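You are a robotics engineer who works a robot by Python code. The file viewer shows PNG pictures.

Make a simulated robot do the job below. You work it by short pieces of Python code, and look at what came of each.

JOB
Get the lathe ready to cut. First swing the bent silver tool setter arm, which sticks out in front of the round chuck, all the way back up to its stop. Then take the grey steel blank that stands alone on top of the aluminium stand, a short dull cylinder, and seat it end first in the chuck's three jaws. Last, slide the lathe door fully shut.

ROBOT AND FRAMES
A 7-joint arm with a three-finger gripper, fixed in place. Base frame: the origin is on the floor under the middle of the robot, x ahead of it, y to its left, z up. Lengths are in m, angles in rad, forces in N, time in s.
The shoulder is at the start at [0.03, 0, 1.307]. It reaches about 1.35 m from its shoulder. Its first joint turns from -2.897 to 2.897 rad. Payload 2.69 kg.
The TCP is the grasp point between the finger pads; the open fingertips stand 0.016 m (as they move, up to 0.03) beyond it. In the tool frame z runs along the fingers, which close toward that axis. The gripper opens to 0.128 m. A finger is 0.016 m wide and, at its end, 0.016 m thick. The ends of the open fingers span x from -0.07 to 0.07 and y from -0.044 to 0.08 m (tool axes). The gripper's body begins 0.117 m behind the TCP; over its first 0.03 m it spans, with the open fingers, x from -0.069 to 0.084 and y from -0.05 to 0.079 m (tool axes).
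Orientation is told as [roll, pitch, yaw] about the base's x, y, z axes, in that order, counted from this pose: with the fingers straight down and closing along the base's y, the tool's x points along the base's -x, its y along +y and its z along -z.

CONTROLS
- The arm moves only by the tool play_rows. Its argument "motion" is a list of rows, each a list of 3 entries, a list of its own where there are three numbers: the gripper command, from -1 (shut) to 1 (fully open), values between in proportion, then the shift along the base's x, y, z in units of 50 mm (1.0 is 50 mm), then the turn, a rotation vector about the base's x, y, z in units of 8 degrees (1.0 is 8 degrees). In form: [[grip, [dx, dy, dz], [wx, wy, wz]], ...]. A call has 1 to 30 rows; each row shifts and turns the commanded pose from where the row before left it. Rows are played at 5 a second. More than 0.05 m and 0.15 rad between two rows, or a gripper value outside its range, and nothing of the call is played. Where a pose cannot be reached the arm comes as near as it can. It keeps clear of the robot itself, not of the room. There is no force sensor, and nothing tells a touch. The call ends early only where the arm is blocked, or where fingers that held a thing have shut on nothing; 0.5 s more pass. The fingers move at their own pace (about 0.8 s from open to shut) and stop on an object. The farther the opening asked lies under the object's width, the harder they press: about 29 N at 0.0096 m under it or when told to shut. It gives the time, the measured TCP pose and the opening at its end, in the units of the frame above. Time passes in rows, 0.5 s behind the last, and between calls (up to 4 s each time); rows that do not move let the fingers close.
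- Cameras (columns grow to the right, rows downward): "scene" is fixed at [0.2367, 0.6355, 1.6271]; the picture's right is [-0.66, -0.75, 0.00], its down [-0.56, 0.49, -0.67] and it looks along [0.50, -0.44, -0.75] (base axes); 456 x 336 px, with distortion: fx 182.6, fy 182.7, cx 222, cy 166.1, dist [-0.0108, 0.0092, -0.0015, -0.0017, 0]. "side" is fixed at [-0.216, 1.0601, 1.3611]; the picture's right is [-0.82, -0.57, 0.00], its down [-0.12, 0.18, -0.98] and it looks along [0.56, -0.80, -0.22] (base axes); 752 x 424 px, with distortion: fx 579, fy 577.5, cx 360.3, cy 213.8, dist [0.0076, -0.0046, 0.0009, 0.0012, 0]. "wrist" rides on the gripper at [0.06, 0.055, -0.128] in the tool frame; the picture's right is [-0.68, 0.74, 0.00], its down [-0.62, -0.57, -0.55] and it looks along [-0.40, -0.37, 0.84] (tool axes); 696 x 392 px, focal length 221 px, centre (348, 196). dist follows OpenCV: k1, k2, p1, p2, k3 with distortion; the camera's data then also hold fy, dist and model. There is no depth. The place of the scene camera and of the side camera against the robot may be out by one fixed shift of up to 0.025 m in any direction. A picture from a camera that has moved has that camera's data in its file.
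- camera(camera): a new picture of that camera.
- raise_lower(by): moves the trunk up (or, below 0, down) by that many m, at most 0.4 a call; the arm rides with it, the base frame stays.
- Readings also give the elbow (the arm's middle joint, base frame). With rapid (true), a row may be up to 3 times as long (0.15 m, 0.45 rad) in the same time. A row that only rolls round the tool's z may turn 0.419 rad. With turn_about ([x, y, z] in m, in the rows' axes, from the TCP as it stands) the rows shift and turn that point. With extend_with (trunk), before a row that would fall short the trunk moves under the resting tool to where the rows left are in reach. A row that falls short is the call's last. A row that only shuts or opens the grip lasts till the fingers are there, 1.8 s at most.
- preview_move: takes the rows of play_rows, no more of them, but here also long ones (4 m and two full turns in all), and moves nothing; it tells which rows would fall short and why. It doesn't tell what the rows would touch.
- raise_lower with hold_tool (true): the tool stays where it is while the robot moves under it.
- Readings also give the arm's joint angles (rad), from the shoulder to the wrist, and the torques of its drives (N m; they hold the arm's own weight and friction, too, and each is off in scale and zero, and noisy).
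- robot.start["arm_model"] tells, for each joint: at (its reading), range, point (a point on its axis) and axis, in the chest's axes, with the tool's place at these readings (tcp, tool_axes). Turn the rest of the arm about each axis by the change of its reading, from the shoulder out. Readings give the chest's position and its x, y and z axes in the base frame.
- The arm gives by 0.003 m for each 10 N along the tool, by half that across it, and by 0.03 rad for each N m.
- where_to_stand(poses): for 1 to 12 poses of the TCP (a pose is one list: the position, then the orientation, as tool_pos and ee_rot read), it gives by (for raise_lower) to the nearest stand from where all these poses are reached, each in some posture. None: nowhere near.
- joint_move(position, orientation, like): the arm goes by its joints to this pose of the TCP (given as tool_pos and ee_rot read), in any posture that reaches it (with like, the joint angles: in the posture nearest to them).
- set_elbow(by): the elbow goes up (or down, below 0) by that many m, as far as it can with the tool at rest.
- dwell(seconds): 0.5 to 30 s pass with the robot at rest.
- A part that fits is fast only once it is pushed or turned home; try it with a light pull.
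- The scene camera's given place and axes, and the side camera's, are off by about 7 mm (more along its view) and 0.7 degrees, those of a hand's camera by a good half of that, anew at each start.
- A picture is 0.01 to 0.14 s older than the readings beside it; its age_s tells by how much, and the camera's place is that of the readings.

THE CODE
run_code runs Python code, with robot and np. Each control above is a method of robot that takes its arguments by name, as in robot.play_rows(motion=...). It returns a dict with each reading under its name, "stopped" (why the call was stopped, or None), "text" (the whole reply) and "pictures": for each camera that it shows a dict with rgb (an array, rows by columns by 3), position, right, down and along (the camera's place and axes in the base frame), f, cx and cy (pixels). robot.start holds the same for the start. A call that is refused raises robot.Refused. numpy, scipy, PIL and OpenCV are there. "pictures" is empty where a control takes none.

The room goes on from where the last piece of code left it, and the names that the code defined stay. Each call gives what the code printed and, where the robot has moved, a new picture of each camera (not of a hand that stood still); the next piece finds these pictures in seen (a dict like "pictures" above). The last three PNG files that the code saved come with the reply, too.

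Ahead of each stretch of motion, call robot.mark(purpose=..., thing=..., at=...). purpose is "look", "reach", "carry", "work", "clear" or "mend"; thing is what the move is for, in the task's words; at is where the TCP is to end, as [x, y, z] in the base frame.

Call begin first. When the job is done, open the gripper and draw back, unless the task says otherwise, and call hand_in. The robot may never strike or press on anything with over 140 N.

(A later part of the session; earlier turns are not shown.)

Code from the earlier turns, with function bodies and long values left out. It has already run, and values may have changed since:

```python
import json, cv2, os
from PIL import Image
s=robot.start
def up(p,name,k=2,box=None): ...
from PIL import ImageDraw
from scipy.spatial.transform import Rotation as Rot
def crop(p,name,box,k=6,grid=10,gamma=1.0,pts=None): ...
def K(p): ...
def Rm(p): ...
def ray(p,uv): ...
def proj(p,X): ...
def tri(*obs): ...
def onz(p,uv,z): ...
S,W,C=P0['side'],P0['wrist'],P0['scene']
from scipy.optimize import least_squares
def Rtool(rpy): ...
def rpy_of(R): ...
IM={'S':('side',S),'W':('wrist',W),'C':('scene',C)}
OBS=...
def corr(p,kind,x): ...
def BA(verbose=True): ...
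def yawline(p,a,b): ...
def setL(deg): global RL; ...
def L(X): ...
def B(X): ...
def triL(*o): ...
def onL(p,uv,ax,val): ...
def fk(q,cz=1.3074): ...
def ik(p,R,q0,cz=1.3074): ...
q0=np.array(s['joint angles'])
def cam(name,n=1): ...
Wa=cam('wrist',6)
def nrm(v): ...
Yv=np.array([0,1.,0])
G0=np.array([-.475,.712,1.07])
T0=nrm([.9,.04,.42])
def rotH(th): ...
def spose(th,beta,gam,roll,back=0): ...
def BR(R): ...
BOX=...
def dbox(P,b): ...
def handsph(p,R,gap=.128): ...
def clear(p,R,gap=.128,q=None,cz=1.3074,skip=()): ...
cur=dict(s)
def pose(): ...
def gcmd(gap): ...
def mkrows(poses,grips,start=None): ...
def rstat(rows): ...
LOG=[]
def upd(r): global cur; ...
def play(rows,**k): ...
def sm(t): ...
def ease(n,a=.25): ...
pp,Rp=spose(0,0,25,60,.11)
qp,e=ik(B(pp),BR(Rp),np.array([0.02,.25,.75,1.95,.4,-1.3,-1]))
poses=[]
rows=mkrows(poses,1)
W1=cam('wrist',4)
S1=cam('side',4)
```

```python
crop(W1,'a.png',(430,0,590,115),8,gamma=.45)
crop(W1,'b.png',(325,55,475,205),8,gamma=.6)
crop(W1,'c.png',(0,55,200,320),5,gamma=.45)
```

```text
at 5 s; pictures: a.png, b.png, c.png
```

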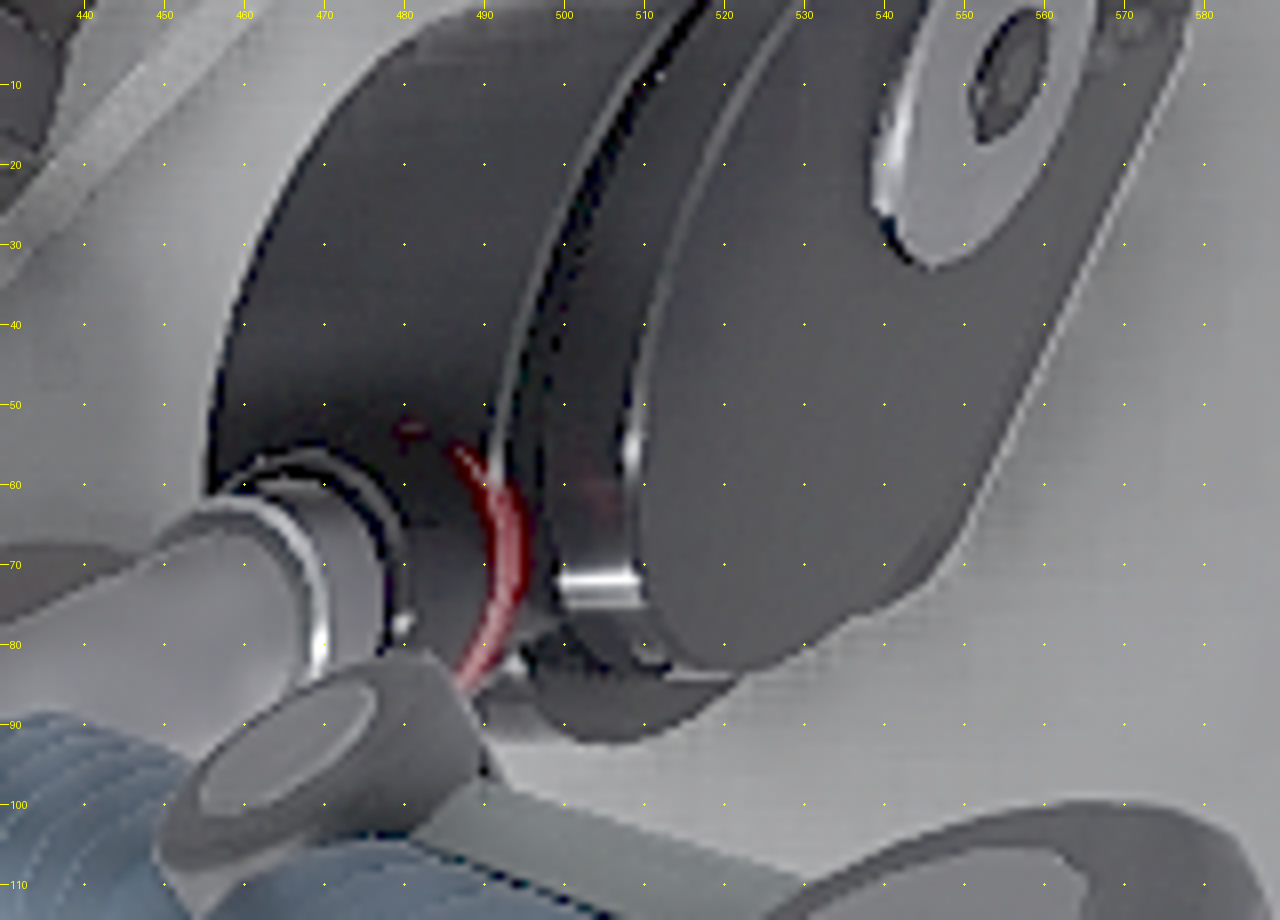

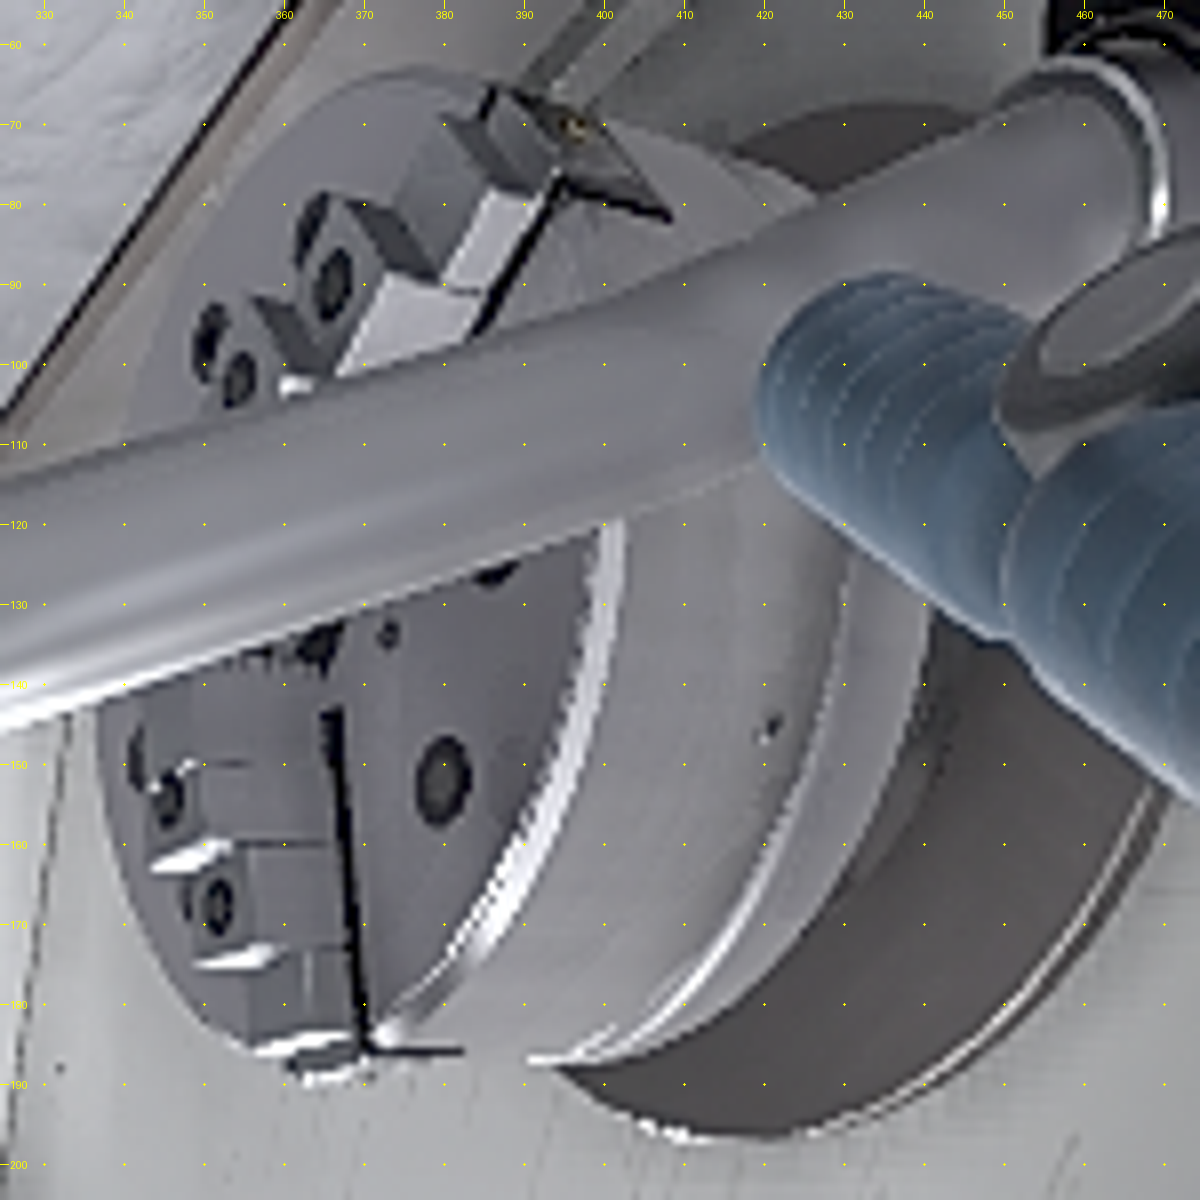

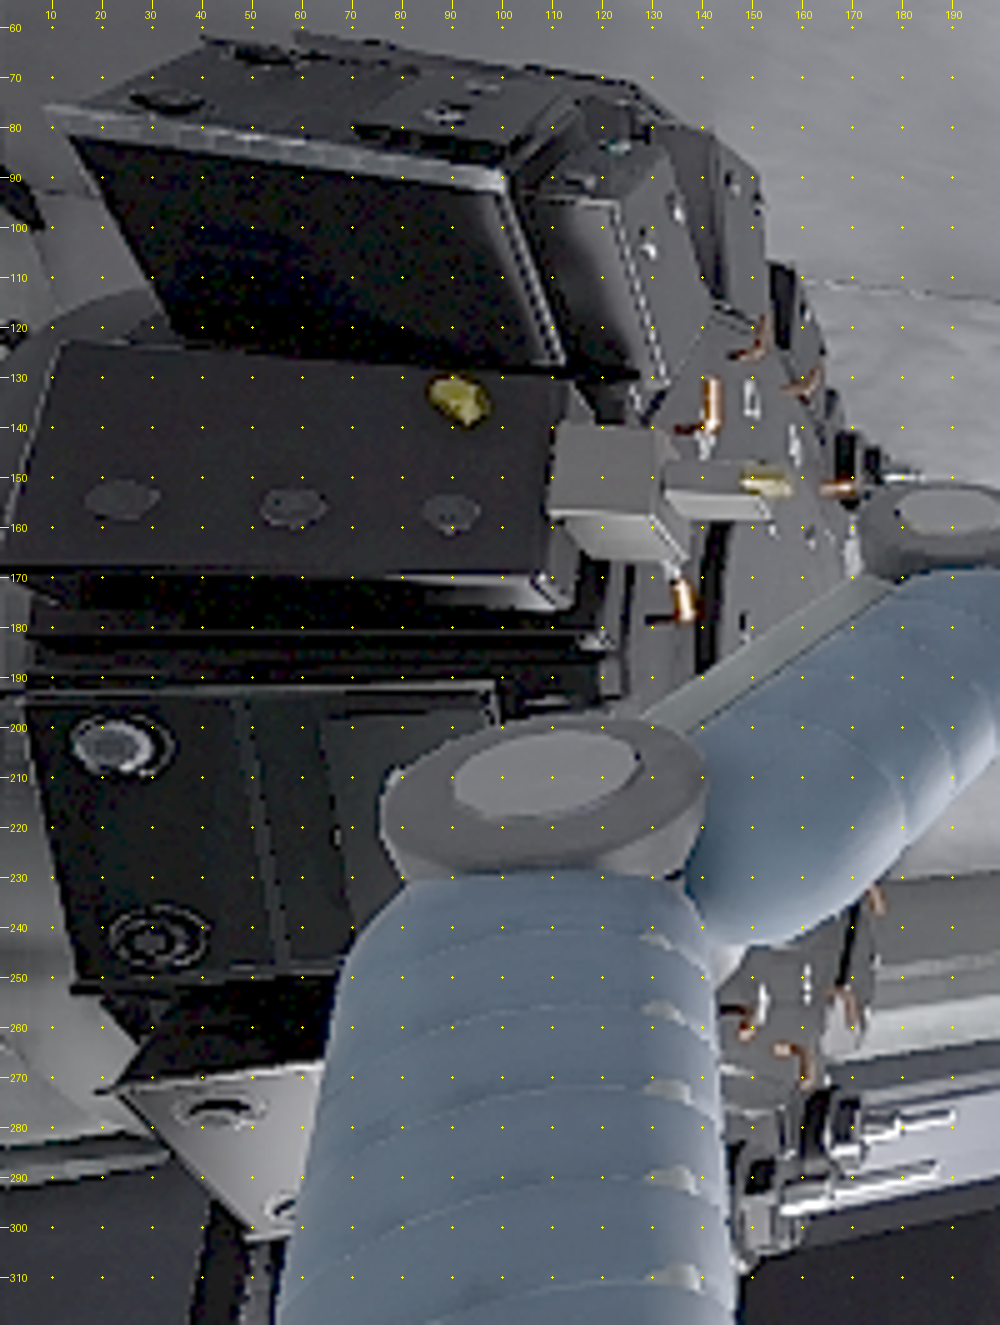

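```python
IM['W1']=('wrist',W1)
OBS.update({'brass':{'S':(382,153.2),'W':(237.5,338.8),'W1':(91.5,134.5)},
'insert':{'S':(361.8,148.8),'W':(258.3,345),'C':(290.3,72.2),'W1':(153,151)},
'tlow':{'S':(401.5,170.5),'W':(224.5,324.5),'W1':(10.5,78.5)},
'tb1':{'S':(404,130),'W':(196.3,365),'C':(316.8,64.3),'W1':(23,204)},
'tb2':{'S':(404.5,113.5),'W':(182.5,388),'W1':(31,242.5)},
'drill':{'S':(356,62),'C':(301.5,18.3),'W1':(187,287.3)},
'drill2':{'S':(353.5,40.3),'W1':(190.5,277.3)},
'chole':{'W':(401,291.8),'W1':(420.7,145.6)}})
cal,PT=BA()
def cc(p,kind='wrist'): return corr(p,kind,cal)
Sc,Wc,Cc,W1c=cc(S,'side'),cc(W),cc(C,'scene'),cc(W1)
for n in ('tip','nip','chole','insert','blanktop'): print(n,L(PT[n]))
crop(W1,'a.png',(225,50,485,180),5,gamma=.6)
crop(S1,'b.png',(280,140,420,240),8,gamma=.8)
```

```text
[[ 0.0031 -0.0103 -0.0105  0.0031  0.0021 -0.0011]
 [-0.0025  0.0049 -0.0119  0.0022 -0.0025 -0.0043]
 [ 0.0041  0.0016  0.0043  0.0096 -0.0042 -0.0029]] 14.078417393580285
yel [0.9834 0.2649 0.961 ] [[-0.3, -0.2], [-0.3, -0.2], [0.1, -0.1]]
blue [0.9478 0.2291 0.9443] [[-0.1, -0.1], [-0.1, -0.0], [-0.0, 0.1]]
prec [0.9928 0.2759 0.8506] [[-0.0, -0.0], [-0.0, 0.0], [-0.0, 0.1]]
excl [0.9318 0.2176 0.8085] [[-0.1, -0.1], [-0.2, -0.1], [-0.1, -0.0]]
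screw [0.8483 0.1349 0.8952] [[0.2, 0.0], [0.2, 0.1], [-0.1, 0.2]]
blanktop [0.6653 0.4039 0.8631] [[0.1, 0.1], [0.0, -0.1], [-0.1, -0.5]]
slot1 [0.7276 0.3111 0.8028] [[0.0, -0.1], [0.1, 0.1], [0.0, 0.6]]
seam [ 0.3671 -0.3185  0.7394] [[0.3, -0.1], [0.3, -0.1], [-0.1, -0.2]]
corner [ 0.1762 -0.5199  0.7284] [[-0.1, 0.1], [-0.2, 0.2]]
corner2 [ 0.2133 -0.5507  0.7346] [[-0.1, 0.1], [-0.2, 0.1]]
cornerb [ 0.1756 -0.5112  0.1652] [[-0.2, 0.0], [-0.4, 0.1]]
seamb [ 0.3622 -0.325   0.1638] [[0.0, -0.0], [0.1, -0.0]]
basescrew [ 0.2475 -0.215   0.3248] [[0.1, -0.0], [0.2, -0.0]]
red [ 0.2866 -0.1974  0.0693] [[0.2, -0.0], [0.5, -0.0]]
pedal [0.5121 0.0402 0.0628] [[0.1, 0.0], [0.1, 0.0]]
paper [ 0.3419 -0.4278  1.1255] [[-0.0, 0.0], [0.1, -0.0]]
paperb [ 0.338  -0.43    0.9658] [[0.1, -0.1], [0.2, -0.2]]
dot [ 0.9079 -0.4126  0.8226] [[0.1, -0.0], [0.0, -0.0], [-0.2, -0.1]]
nip [ 1.0411 -0.1556  1.1947] [[0.1, 0.0], [0.1, 0.0]]
tip [ 0.9303 -0.4142  1.1691] [[-0.4, 0.1], [-0.3, -0.1], [0.1, -0.1]]
brass [ 0.8094 -0.5368  1.1439] [[-0.0, 0.7], [0.4, 0.3], [-0.1, 0.1]]
insert [ 0.8526 -0.4837  1.162 ] [[0.2, 0.2], [-0.0, 0.1], [0.2, 0.1], [0.1, 0.0]]
tlow [ 0.782  -0.6159  1.085 ] [[-0.2, -1.2], [0.3, -0.0], [-0.1, -0.1]]
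tb1 [ 0.7305 -0.5421  1.2271] [[-0.1, -0.6], [-0.1, -0.2], [0.0, 0.1], [0.0, -0.1]]
tb2 [ 0.7213 -0.5318  1.2771] [[0.5, 0.3], [-0.2, -0.0], [0.2, 0.0]]
drill [ 0.8515 -0.4497  1.4357] [[0.0, 0.2], [0.1, -0.2], [0.1, 0.0]]
drill2 [ 0.9233 -0.5366  1.5088] [[-0.0, 0.0], [-0.0, 0.0]]
chole [ 1.0275 -0.081   1.0857] [[-0.1, 0.1], [0.1, -0.0]]
tip [-0.3649  0.9507  1.1691]
nip [-0.6261  0.8462  1.1947]
chole [-0.6693  0.7838  1.0857]
insert [-0.2608  0.9449  1.162 ]
blanktop [-0.756   0.1848  0.8631]
at 5 s; pictures: a.png, b.png
```

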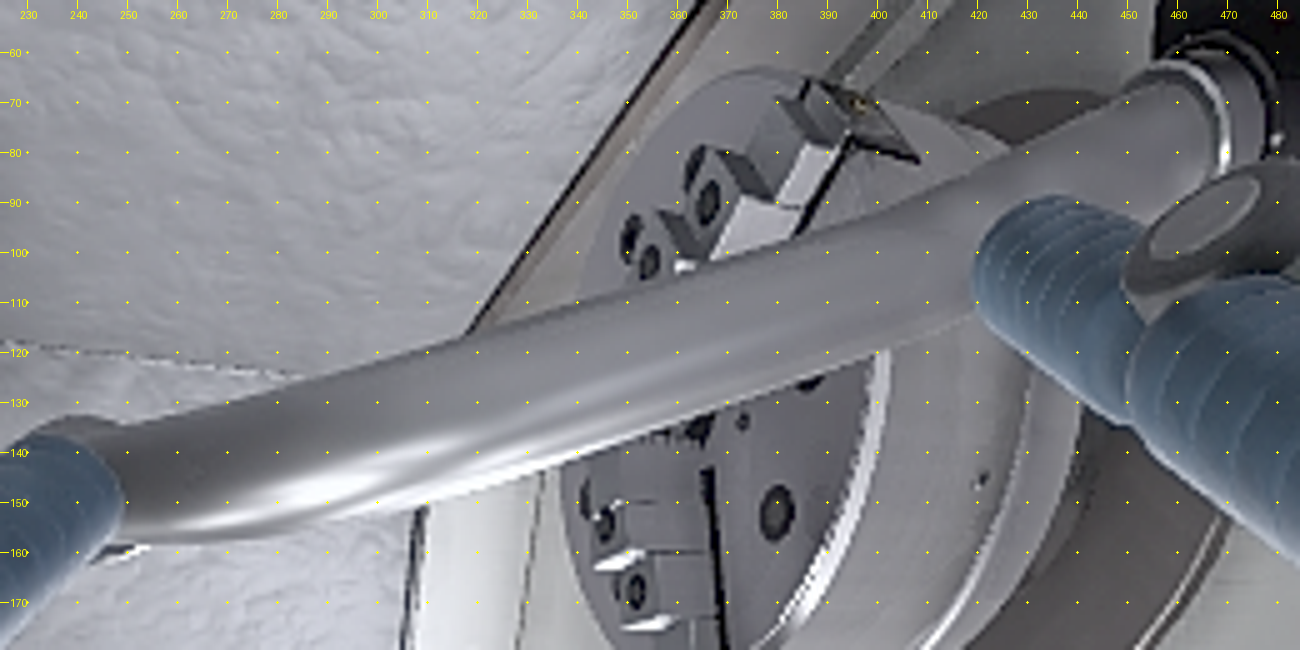

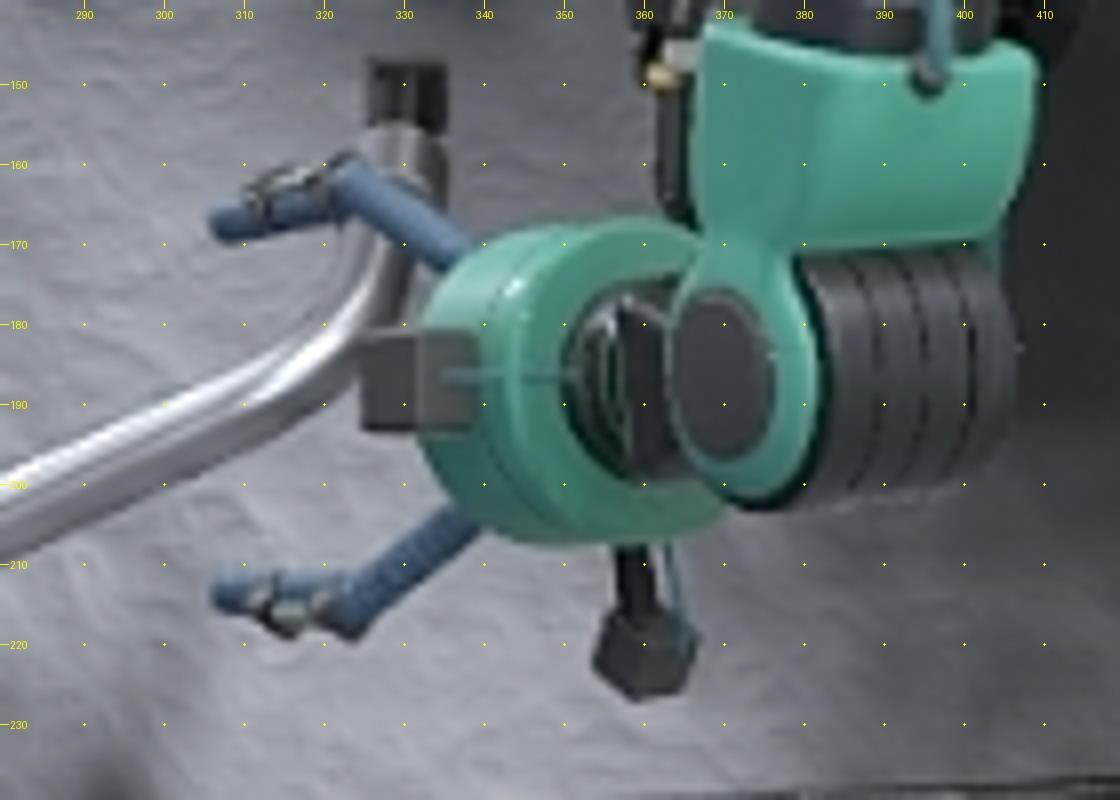

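```python
def rayL(p,uv): o,d=ray(p,uv);return L(o),L(d)
def projL(p,X): return proj(p,B(X))
def fitcyl(obs,c0,t0,r0=.0125):
    rs=[rayL(p,uv) for p,l in obs for uv in l]
    def un(x): return np.array([c0[0],x[0],x[1]]),nrm([t0[0],x[2],x[3]])
    def res(x):
        c,t=un(x);return [(abs((c-o)@nrm(np.cross(t,d)))-x[4])*1000 for o,d in rs]
    r=least_squares(res,[c0[1],c0[2],t0[1],t0[2],r0]);return (*un(r.x),r.x[4],r.fun.round(1))
seg=fitcyl([(W1c,[(320,116),(360,103.5),(400,92.3),(320,147),(360,133.3),(400,119.7)]),(Sc,[(280,197.8),(300,188.3),(280,209),(300,199)]),(Wc,[(330,264.7),(350,257.2),(330,275.7),(350,268.3)])],[-.49,.72,1.06],T0);print(seg)
print('root',triL((Sc,(249.5,222)),(Wc,(385,249)),(W1c,(458,77))))
cap=[(W1c,[(546,33),(541,26),(543,12),(546,1),(556,27),(563,14),(566.5,1)]),(Wc,[(399,221),(401,224),(404,225.3)])]
plate=[(W1c,[(528,2),(520,17),(513,35),(509.5,52),(509.5,68),(512,78),(517,83),(522,83.5)]),(Wc,[(391.5,227),(393,232),(397,236),(403,238.7),(393,223),(398,219.5)])]
def fitcirc(obs,c0,r0,n0,free=False):
    rs=[rayL(p,uv) for p,l in obs for uv in l]
    def un(x): return Rot.from_rotvec(x[4:7]).as_matrix()@n0
    def res(x):
        n=un(x);c=x[:3]
        return np.r_[[(np.linalg.norm(o+d*((c-o)@n)/(d@n)-c)-x[3])*1000 for o,d in rs],x[4:7]*(1 if free else 1e4)]
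    r=least_squares(res,[*c0,r0,0,0,0]);return r.x[:3],r.x[3],un(r.x),r.fun.round(1)
for f in(0,1):
    print(fitcirc(cap,[-.69,.67,.95],.015,Yv,f));print(fitcirc(plate,[-.69,.67,.95],.04,Yv,f))
for y in(.665,.675,.685):print(onL(W1c,(555.8,8.8),1,y))
```

```text
(array([-0.49  ,  0.7189,  1.0568]), array([0.9201, 0.0448, 0.389 ]), np.float64(0.014462036290560627), array([ 1.2,  1.9,  1.2, -0.2, -0.4, -0.6,  1.9,  2.6, -1.9, -3.8,  0.1,  1.8, -1.6, -2.2]))
root (array([-0.6276,  0.7167,  0.9861]), [[-0.3, 0.4], [-0.3, -0.1], [-0.5, 1.2]])
(array([-122.5741,    0.6745,  392.6566]), np.float64(410.26761344335534), array([ 0.,  1., -0.]), array([-14.4,  -7.4,   5.2,  14.5,  -9.3,   2.8,  14.6,  10.8,  -4.3, -12.4,  -0. ,   0. ,  -0. ]))
(array([-0.7012,  0.6826,  0.9297]), np.float64(0.048213544136473684), array([ 0.,  1., -0.]), array([ 1.1, -0.4, -0.6, -0.9, -1.1, -0.2, -0.2, -0.7, -0.7,  1. ,  2. ,  1.3, -1.3,  0.8, -0. ,  0. , -0. ]))
(array([0.2514, 0.3565, 1.4652]), np.float64(0.7584746954493501), array([-0.1674,  0.842 ,  0.5128]), array([ 0. ,  0. ,  0. , -0. ,  0. , -0. , -0. ,  0. , -0. ,  0. ,  0.5, -0. ,  0.2]))
(array([-0.7012,  0.6826,  0.9296]), np.float64(0.04812277543803704), array([-0.0008,  1.    , -0.0062]), array([ 1.3, -0.3, -0.6, -1. , -1.3, -0.3, -0.1, -0.5, -0.6,  1. ,  2. ,  1.2, -1.3,  0.5, -0. , -0. ,  0. ]))
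[-0.6832  0.665   0.9076]
[-0.7018  0.675   0.8999]
[-0.7205  0.685   0.8922]
at 5 s; pictures: none, as the robot has not moved
```

```python
def rect(p,o,u,v,ur,vr,res=.0003,gamma=.5,step=.01):
    us=np.arange(ur[0],ur[1],res);vs=np.arange(vr[1],vr[0],-res)
    U,V=np.meshgrid(us,vs);X=np.array(o)+U[...,None]*np.array(u)+V[...,None]*np.array(v)
    c=(B(X)-p['position'])@Rm(p).T
    if 'dist' in p: m=projL(p,X.reshape(-1,3)).reshape(*U.shape,2)
    else: m=c[...,:2]/c[...,2:]*p['f']+[p['cx'],p['cy']]
    m=m.astype(np.float32);a=((p['rgb']/255.)**gamma*255).astype(np.uint8)
    im=Image.fromarray(cv2.remap(a,m[...,0],m[...,1],cv2.INTER_CUBIC));d=ImageDraw.Draw(im)
    if step:
      for i,x in enumerate(np.arange(np.ceil(ur[0]/step)*step,ur[1],step)):
        for j,y in enumerate(np.arange(np.ceil(vr[0]/step)*step,vr[1],step)):
            a,b=(x-ur[0])/res,(vr[1]-y)/res;d.ellipse([a-1,b-1,a+1,b+1],fill=(255,255,0))
            if i==0:d.text((2,b-5),'%.3f'%y,fill=(255,255,0))
        if i%2==0:d.text((a-14,2),'%.3f'%x,fill=(255,255,0))
    return im
def hcat(ims,name): Image.fromarray(np.hstack([np.array(i) for i in ims])).save(name)
Xv=np.array([1.,0,0]);Zv=np.array([0,0,1.])
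hcat([rect(p,[0,.68,0],Xv,Zv,(-.78,-.58),(.84,1.04)) for p in (W1c,cc(Wa))],'a.png')
hcat([rect(p,[0,.717,0],Xv,Zv,(-.80,-.40),(.82,1.14),.0007,step=.02) for p in (W1c,cc(Wa),Sc)],'b.png')
```

```text
at 5 s; pictures: a.png, b.png
```

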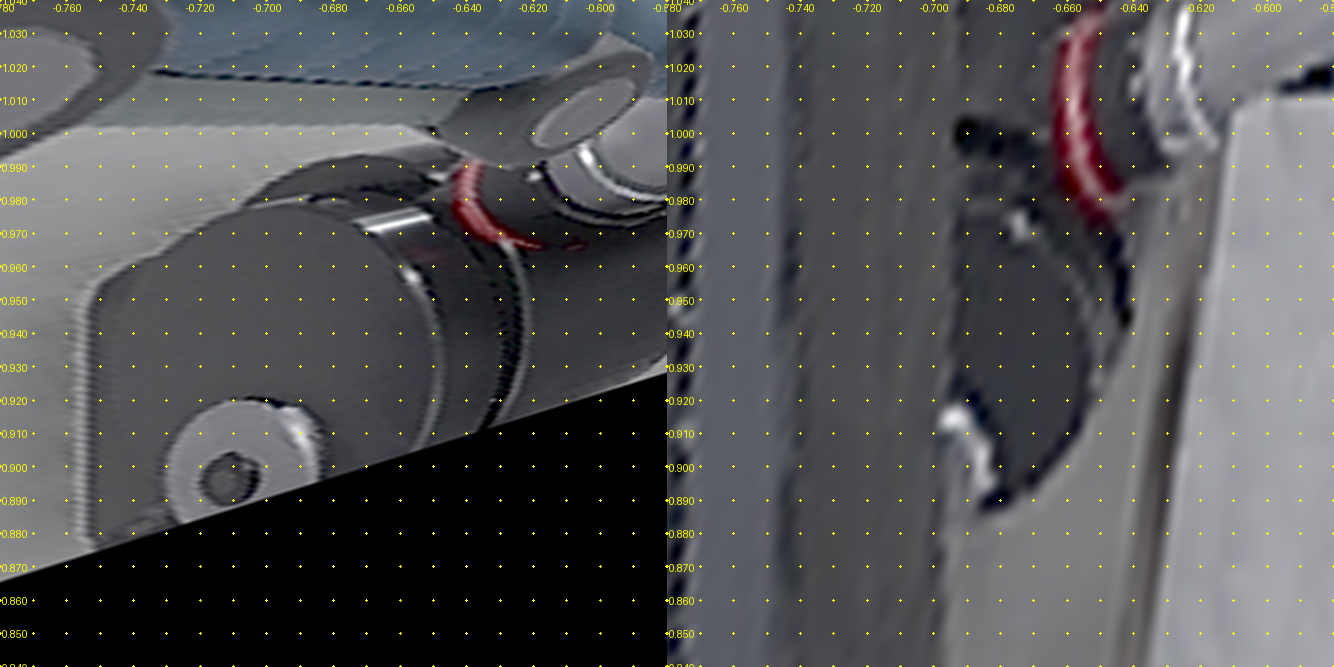

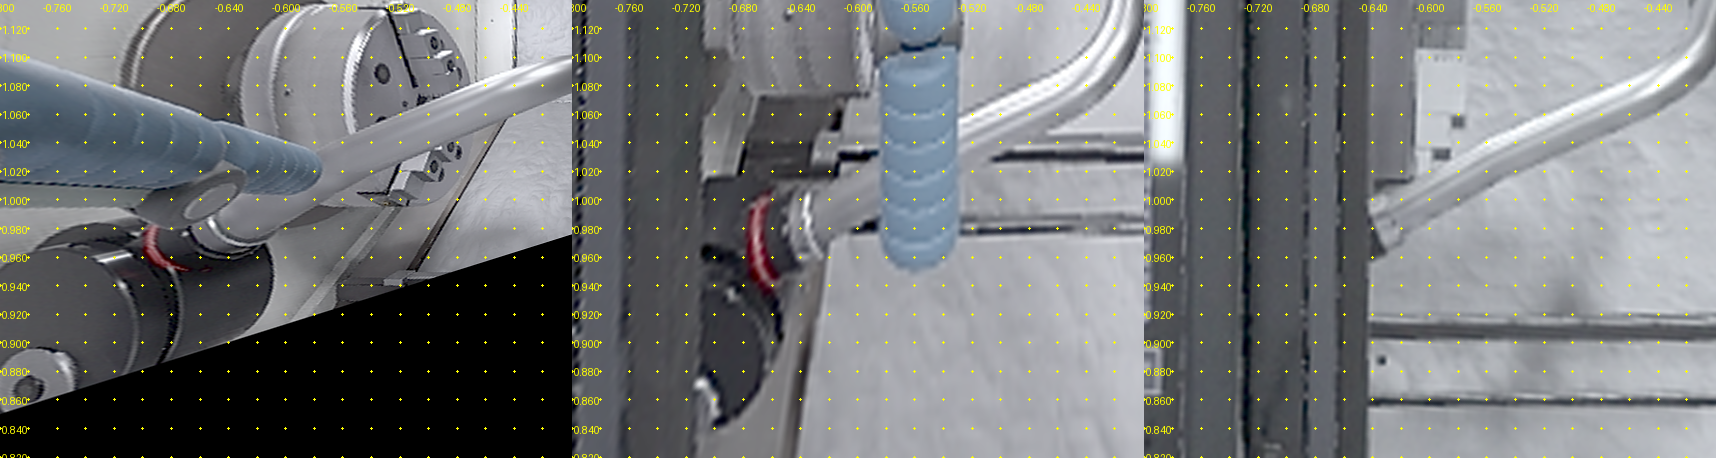

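```python
crop(W1,'a.png',(560,0,696,392),3,grid=20,gamma=.5)
crop(W1,'b.png',(280,180,530,392),4,grid=20,gamma=.5)
for uv in [(600,128),(673,2),(505,290),(452,388)]: print(uv,onL(W1c,uv,0,-.64),onL(W1c,uv,0,-.76))
disc=[(W1c,[(394,188),(405,195),(420,196.7),(440,191),(455,177),(468,158),(418,72.5),(435,67.3)]),(Wc,[(421,353),(426,366),(432,373),(438,375.2),(443,371)])]
print(fitcirc(disc,[-.75,.9,1.09],.12,Xv))
face=[(W1c,[(336.3,146),(338,162),(343,174),(352,183.5),(375,62.7),(365,64.5),(355,73),(346,86),(402.3,122),(401.5,135),(397.5,152),(390,168),(380,180)])]
face+=[(Sc,[(251,139),(254,212.5)])]
print(fitcirc(face,[-.61,.9,1.09],.115,Xv))
```

```text
(600, 128) [-0.64    0.568   1.0228] [-0.76    0.6004  1.015 ]
(673, 2) [-0.64    0.5684  0.9371] [-0.76    0.6009  0.8924]
(505, 290) [-0.64    0.5681  1.2053] [-0.76    0.6005  1.2764]
(452, 388) [-0.64    0.5637  1.392 ] [-0.76    0.5942  1.5437]
(array([-0.7717,  0.906 ,  1.0841]), np.float64(0.1497672822518289), array([ 1., -0., -0.]), array([-0.3, -0.6, -1.9,  0.9, -0.4,  1.5, -0.6, -0. , -2.7,  3.8,  1. ,  0.2, -1.1,  0. ,  0. , -0. ]))
(array([-0.6142,  0.9042,  1.083 ]), np.float64(0.12547792933838042), array([1.    , 0.    , 0.0003]), array([-3.1,  1.4, -1. , -4.3, -3.4, -0.4,  1.4,  5. , -1.4,  1.1,  2.4,  1.7, -0.3,  3.5, -2.4,  0. , -2.5,  0.5]))
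at 5 s; pictures: a.png, b.png
```

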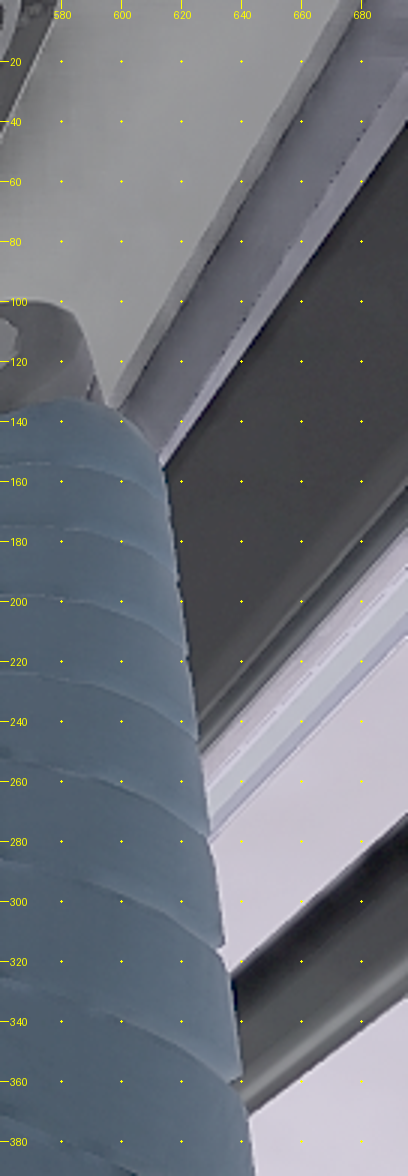

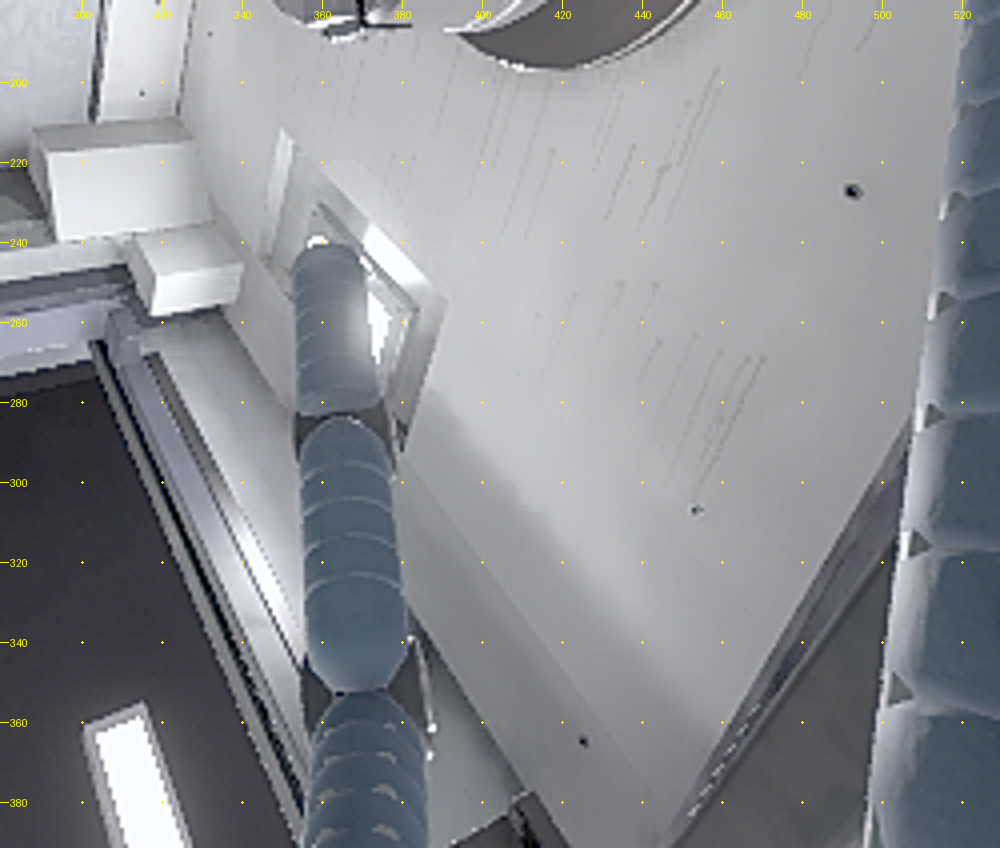

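```python
print(onL(W1c,(613,152),0,-.64))
BOX['door']=([-1.4,.495,.75],[-.637,.556,2.0]);BOX['ljamb']=([-1.4,.55,.75],[-.71,.605,2.0]);BOX['wall']=([-1.4,.55,.5],[-.765,1.5,2.0])
BOX['chuck']=([-.77,.79,.97],[-.61,1.02,1.2])
T0=nrm([.915,.04,.40]);G0=seg[0]-.005*T0;HUB=np.array([-.70,.717,.93])
UB=np.array([np.cos(np.radians(210)),np.sin(np.radians(210)),0])
def gpose(th,beta,gam=25,back=0):
    p,R=spose(th,beta,gam,60,back);return p-R@UB*.0075,R
def lin(a,b,ts):
    w=Rot.from_matrix(b[1]@a[1].T).as_rotvec()
    return [(a[0]+(b[0]-a[0])*t,Rot.from_rotvec(w*t).as_matrix()@a[1]) for t in ts]
g=gpose(0,0,22,-.003);print(g[0],g[1]@UB)
rows=mkrows(lin(pose(),g,ease(6,.34)),[1,1,.8,.7,.6,.6]);print(rstat(rows))
robot.mark(purpose='reach',thing='tool setter arm',at=B(g[0]).tolist())
play(rows)
W2=cam('wrist',4);st2=cur
crop(W2,'a.png',(0,0,696,392),2.4,grid=50,gamma=.6,pts=projL(cc(W2),[G0+T0*t for t in np.arange(-.06,.061,.02)]))
```

```text
[-0.64    0.5528  1.0394]
[-0.4927  0.7215  1.0474] [-0.4006 -0.      0.9163]
(6, np.float64(0.0334), np.float64(0.015))
stopped None t 6.7 L [-0.4928  0.7219  1.0472] z [-0.3743  0.912  -0.168 ] gap 0.1027 
 q [0.096, 0.536, 0.749, 1.628, 0.319, -1.187, -0.976] tau [-0.42, -43.72, -24.29, -3.13, -0.16, -2.11, -0.46] elbowL [-0.2883  0.3456  1.5778] cz 1.3074
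at 7 s; pictures: scene, wrist, side, a.png
```

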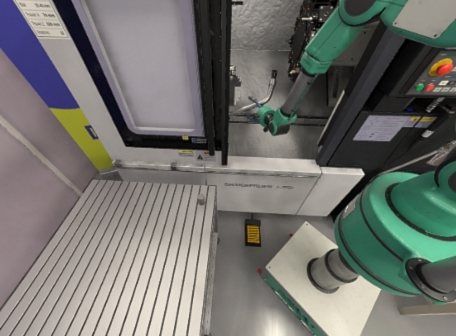

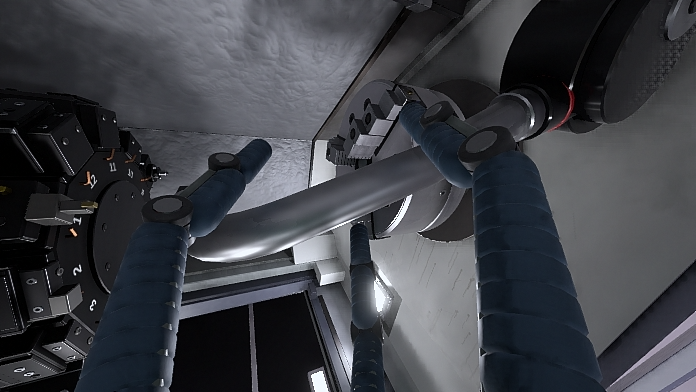

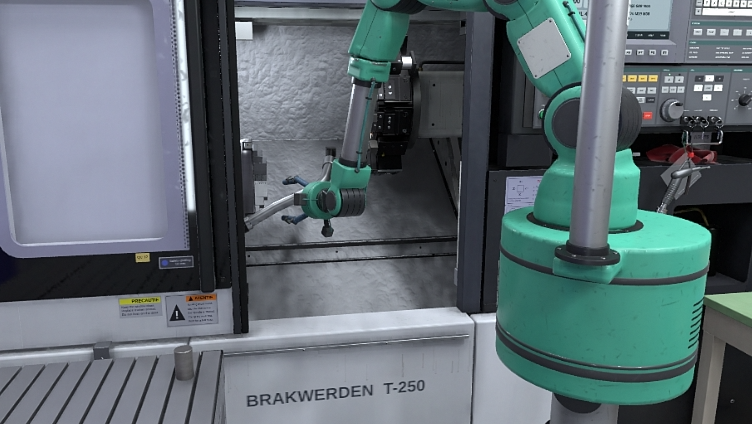

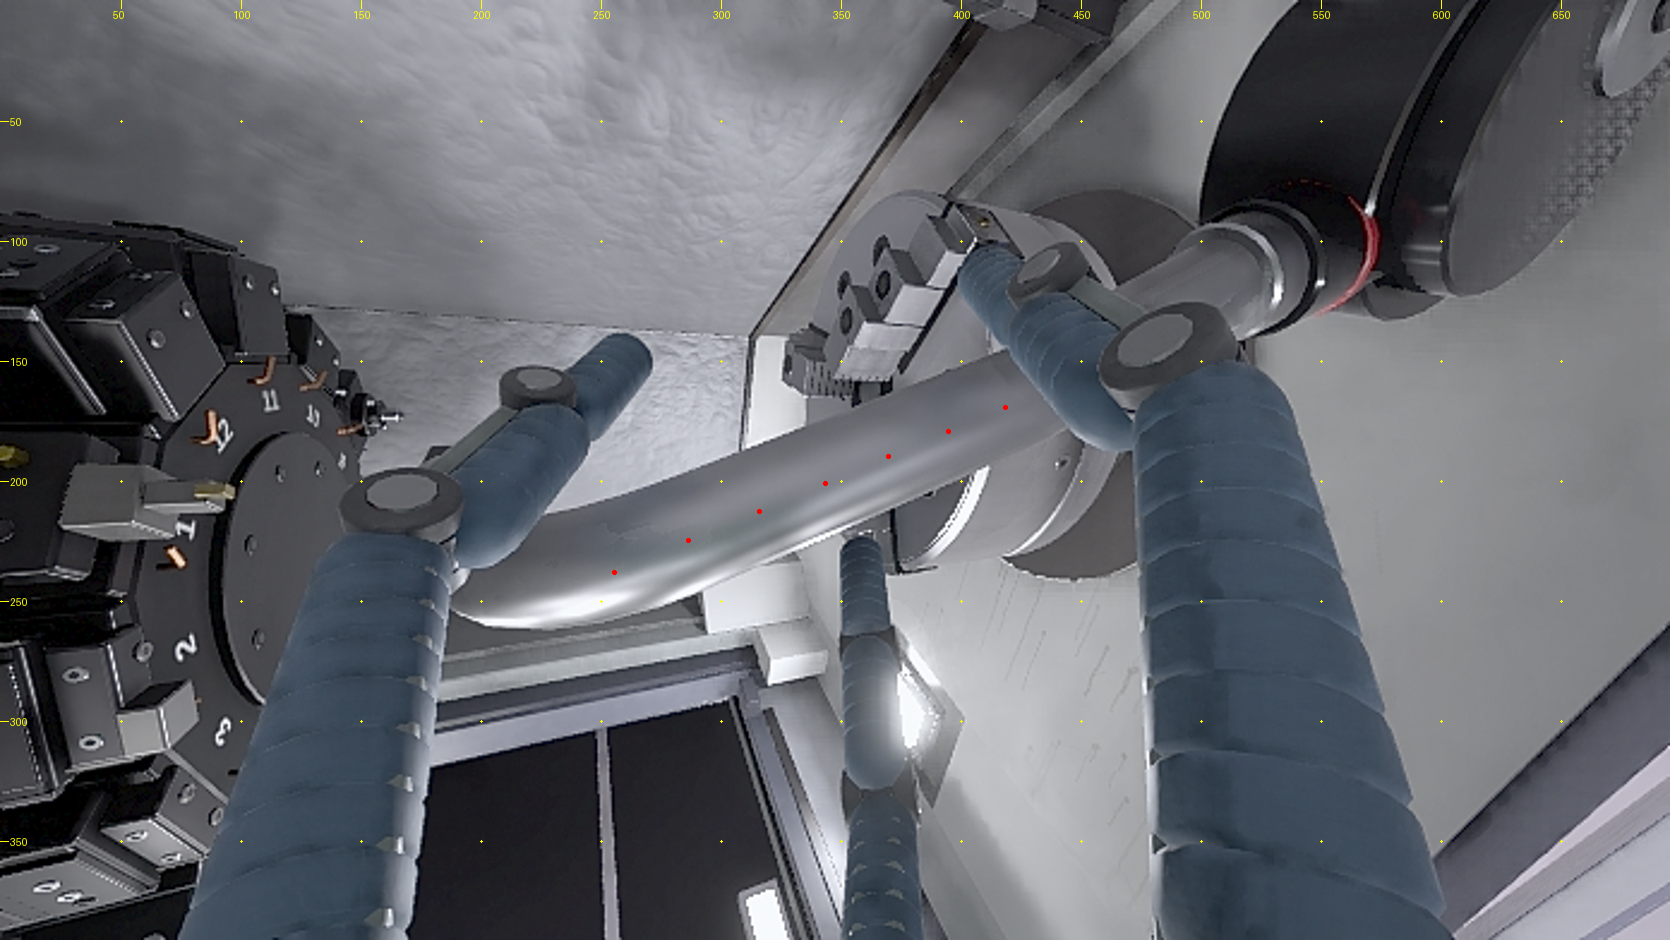

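```python
q=np.array(cur['joint angles'])
for th,be in((0,0),(15,15),(30,30),(45,47),(55,57),(62,62)):
    p,R=gpose(th,be,22,-.003);q,e=ik(B(p),BR(R),q);print(th,p,R[:,2],q,round(e,2),clear(p,R,.044,q,skip=('wall',)),clear(p,R,.044,q))
robot.mark(purpose='reach',thing='tool setter arm',at=B(g[0]).tolist())
GT=gcmd(.038)
play([[GT,[0,0,0],[0,0,0]]])
W3=cam('wrist',3);S3=cam('side',3);st3=cur
```

```text
0 [-0.4927  0.7215  1.0474] [-0.377   0.9114 -0.1648] [ 0.0972  0.5356  0.75    1.6288  0.3153 -1.1884 -0.9736] 0.0 ('chuck', np.float64(0.101)) ('chuck', np.float64(0.101))
15 [-0.5308  0.7233  1.0978] [-0.4702  0.8799 -0.0684] [ 0.093   0.5126  0.7294  1.6244  0.2133 -1.2327 -1.2841] 0.0 ('chuck', np.float64(0.068)) ('chuck', np.float64(0.068))
30 [-0.5812  0.7248  1.1366] [-0.6143  0.7873 -0.0522] [ 0.1089  0.4917  0.6907  1.6075  0.0152 -1.1668 -1.5403] 0.0 ('chuck', np.float64(0.04)) ('chuck', np.float64(0.04))
45 [-0.6406  0.726   1.161 ] [-0.7771  0.6168 -0.1248] [ 0.1386  0.4949  0.6228  1.5585 -0.3003 -0.9971 -1.6782] 0.0 ('chuck', np.float64(0.024)) ('chuck', np.float64(0.024))
55 [-0.683   0.7265  1.1681] [-0.8402  0.4896 -0.2332] [ 0.1415  0.5209  0.5502  1.5066 -0.5387 -0.8284 -1.6635] 0.0 ('chuck', np.float64(0.026)) ('chuck', np.float64(0.026))
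62 [-0.7128  0.7266  1.1684] [-0.8462  0.4199 -0.328 ] [ 0.127   0.5522  0.488   1.4659 -0.7004 -0.6943 -1.6019] 0.0 ('chuck', np.float64(0.027)) ('wall', np.float64(0.012))
stopped None t 8.3 L [-0.4931  0.7217  1.0467] z [-0.3812  0.9095 -0.1659] gap 0.0443 
 q [0.099, 0.534, 0.75, 1.628, 0.311, -1.187, -0.969] tau [1.98, -40.99, -23.52, -2.88, 1.22, -2.32, -0.43] elbowL [-0.2874  0.3438  1.5769] cz 1.3074
at 8 s; pictures: scene, wrist, side
```

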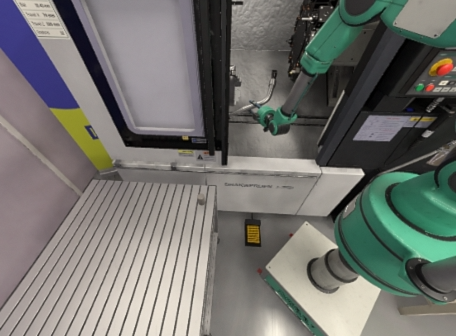

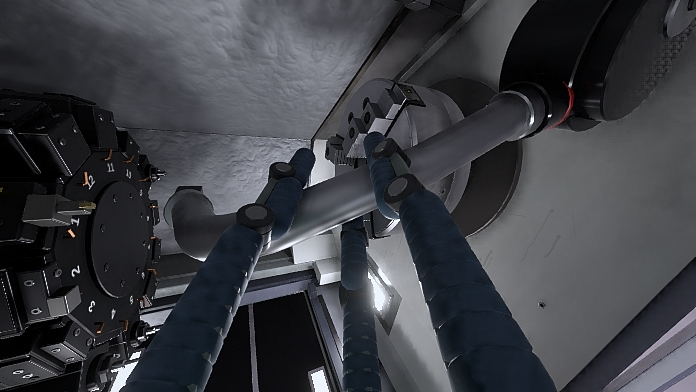

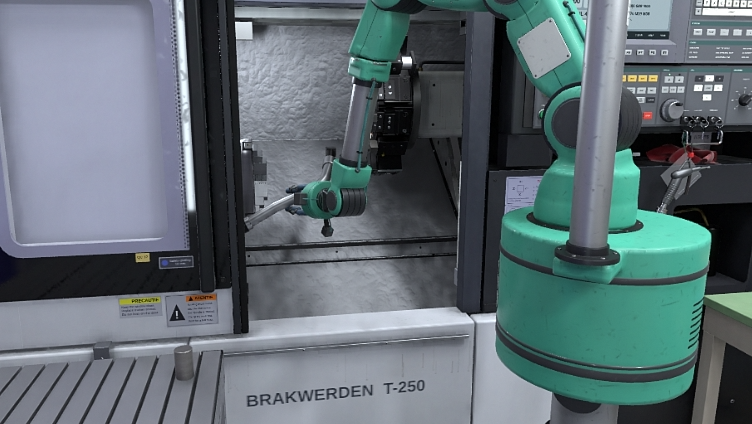

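```python
poses=[gpose(28*t,26*t,22,-.003) for t in ease(10)]
rows=mkrows(poses,GT,start=g);print(rstat(rows))
robot.mark(purpose='work',thing='tool setter arm',at=B(gpose(56,55,22,-.003)[0]).tolist())
play(rows);cmd=poses[-1]
def err(c):
    p,R=pose();print('err mm',((p-c[0])*1000).round(1),'deg',np.degrees(Rot.from_matrix(R@c[1].T).as_rotvec()).round(2))
err(cmd)
W4=cam('wrist',4);S4=cam('side',4);C4=cam('scene',4);st4=cur
tipL=L(PT['tip'])
cand=[h+rotH(a)@(tipL-h) for h in (HUB,HUB-[0,0,.03]) for a in (24,26,28,30)]
crop(S4,'a.png',(220,70,380,240),6,gamma=.7,pts=projL(Sc,cand))
crop(W4,'b.png',(0,0,696,392),2.4,grid=50,gamma=.6,pts=projL(cc(W4),[HUB+rotH(28)@(G0+T0*t-HUB) for t in np.arange(-.06,.061,.02)]))
```

```text
(10, np.float64(0.0156), np.float64(0.086))
stopped None t 10.7 L [-0.5619  0.7268  1.129 ] z [-0.5592  0.8246 -0.0853] gap 0.0483 
 q [0.103, 0.48, 0.693, 1.628, 0.094, -1.145, -1.508] tau [-31.25, -49.69, -32.82, -9.75, -7.33, -3.6, -0.46] elbowL [-0.2757  0.3304  1.6178] cz 1.3075
err mm [11.9  2.3 -3.1] deg [-1.2  -0.09 -0.86]
at 11 s; pictures: scene, wrist, side, a.png, b.png
```

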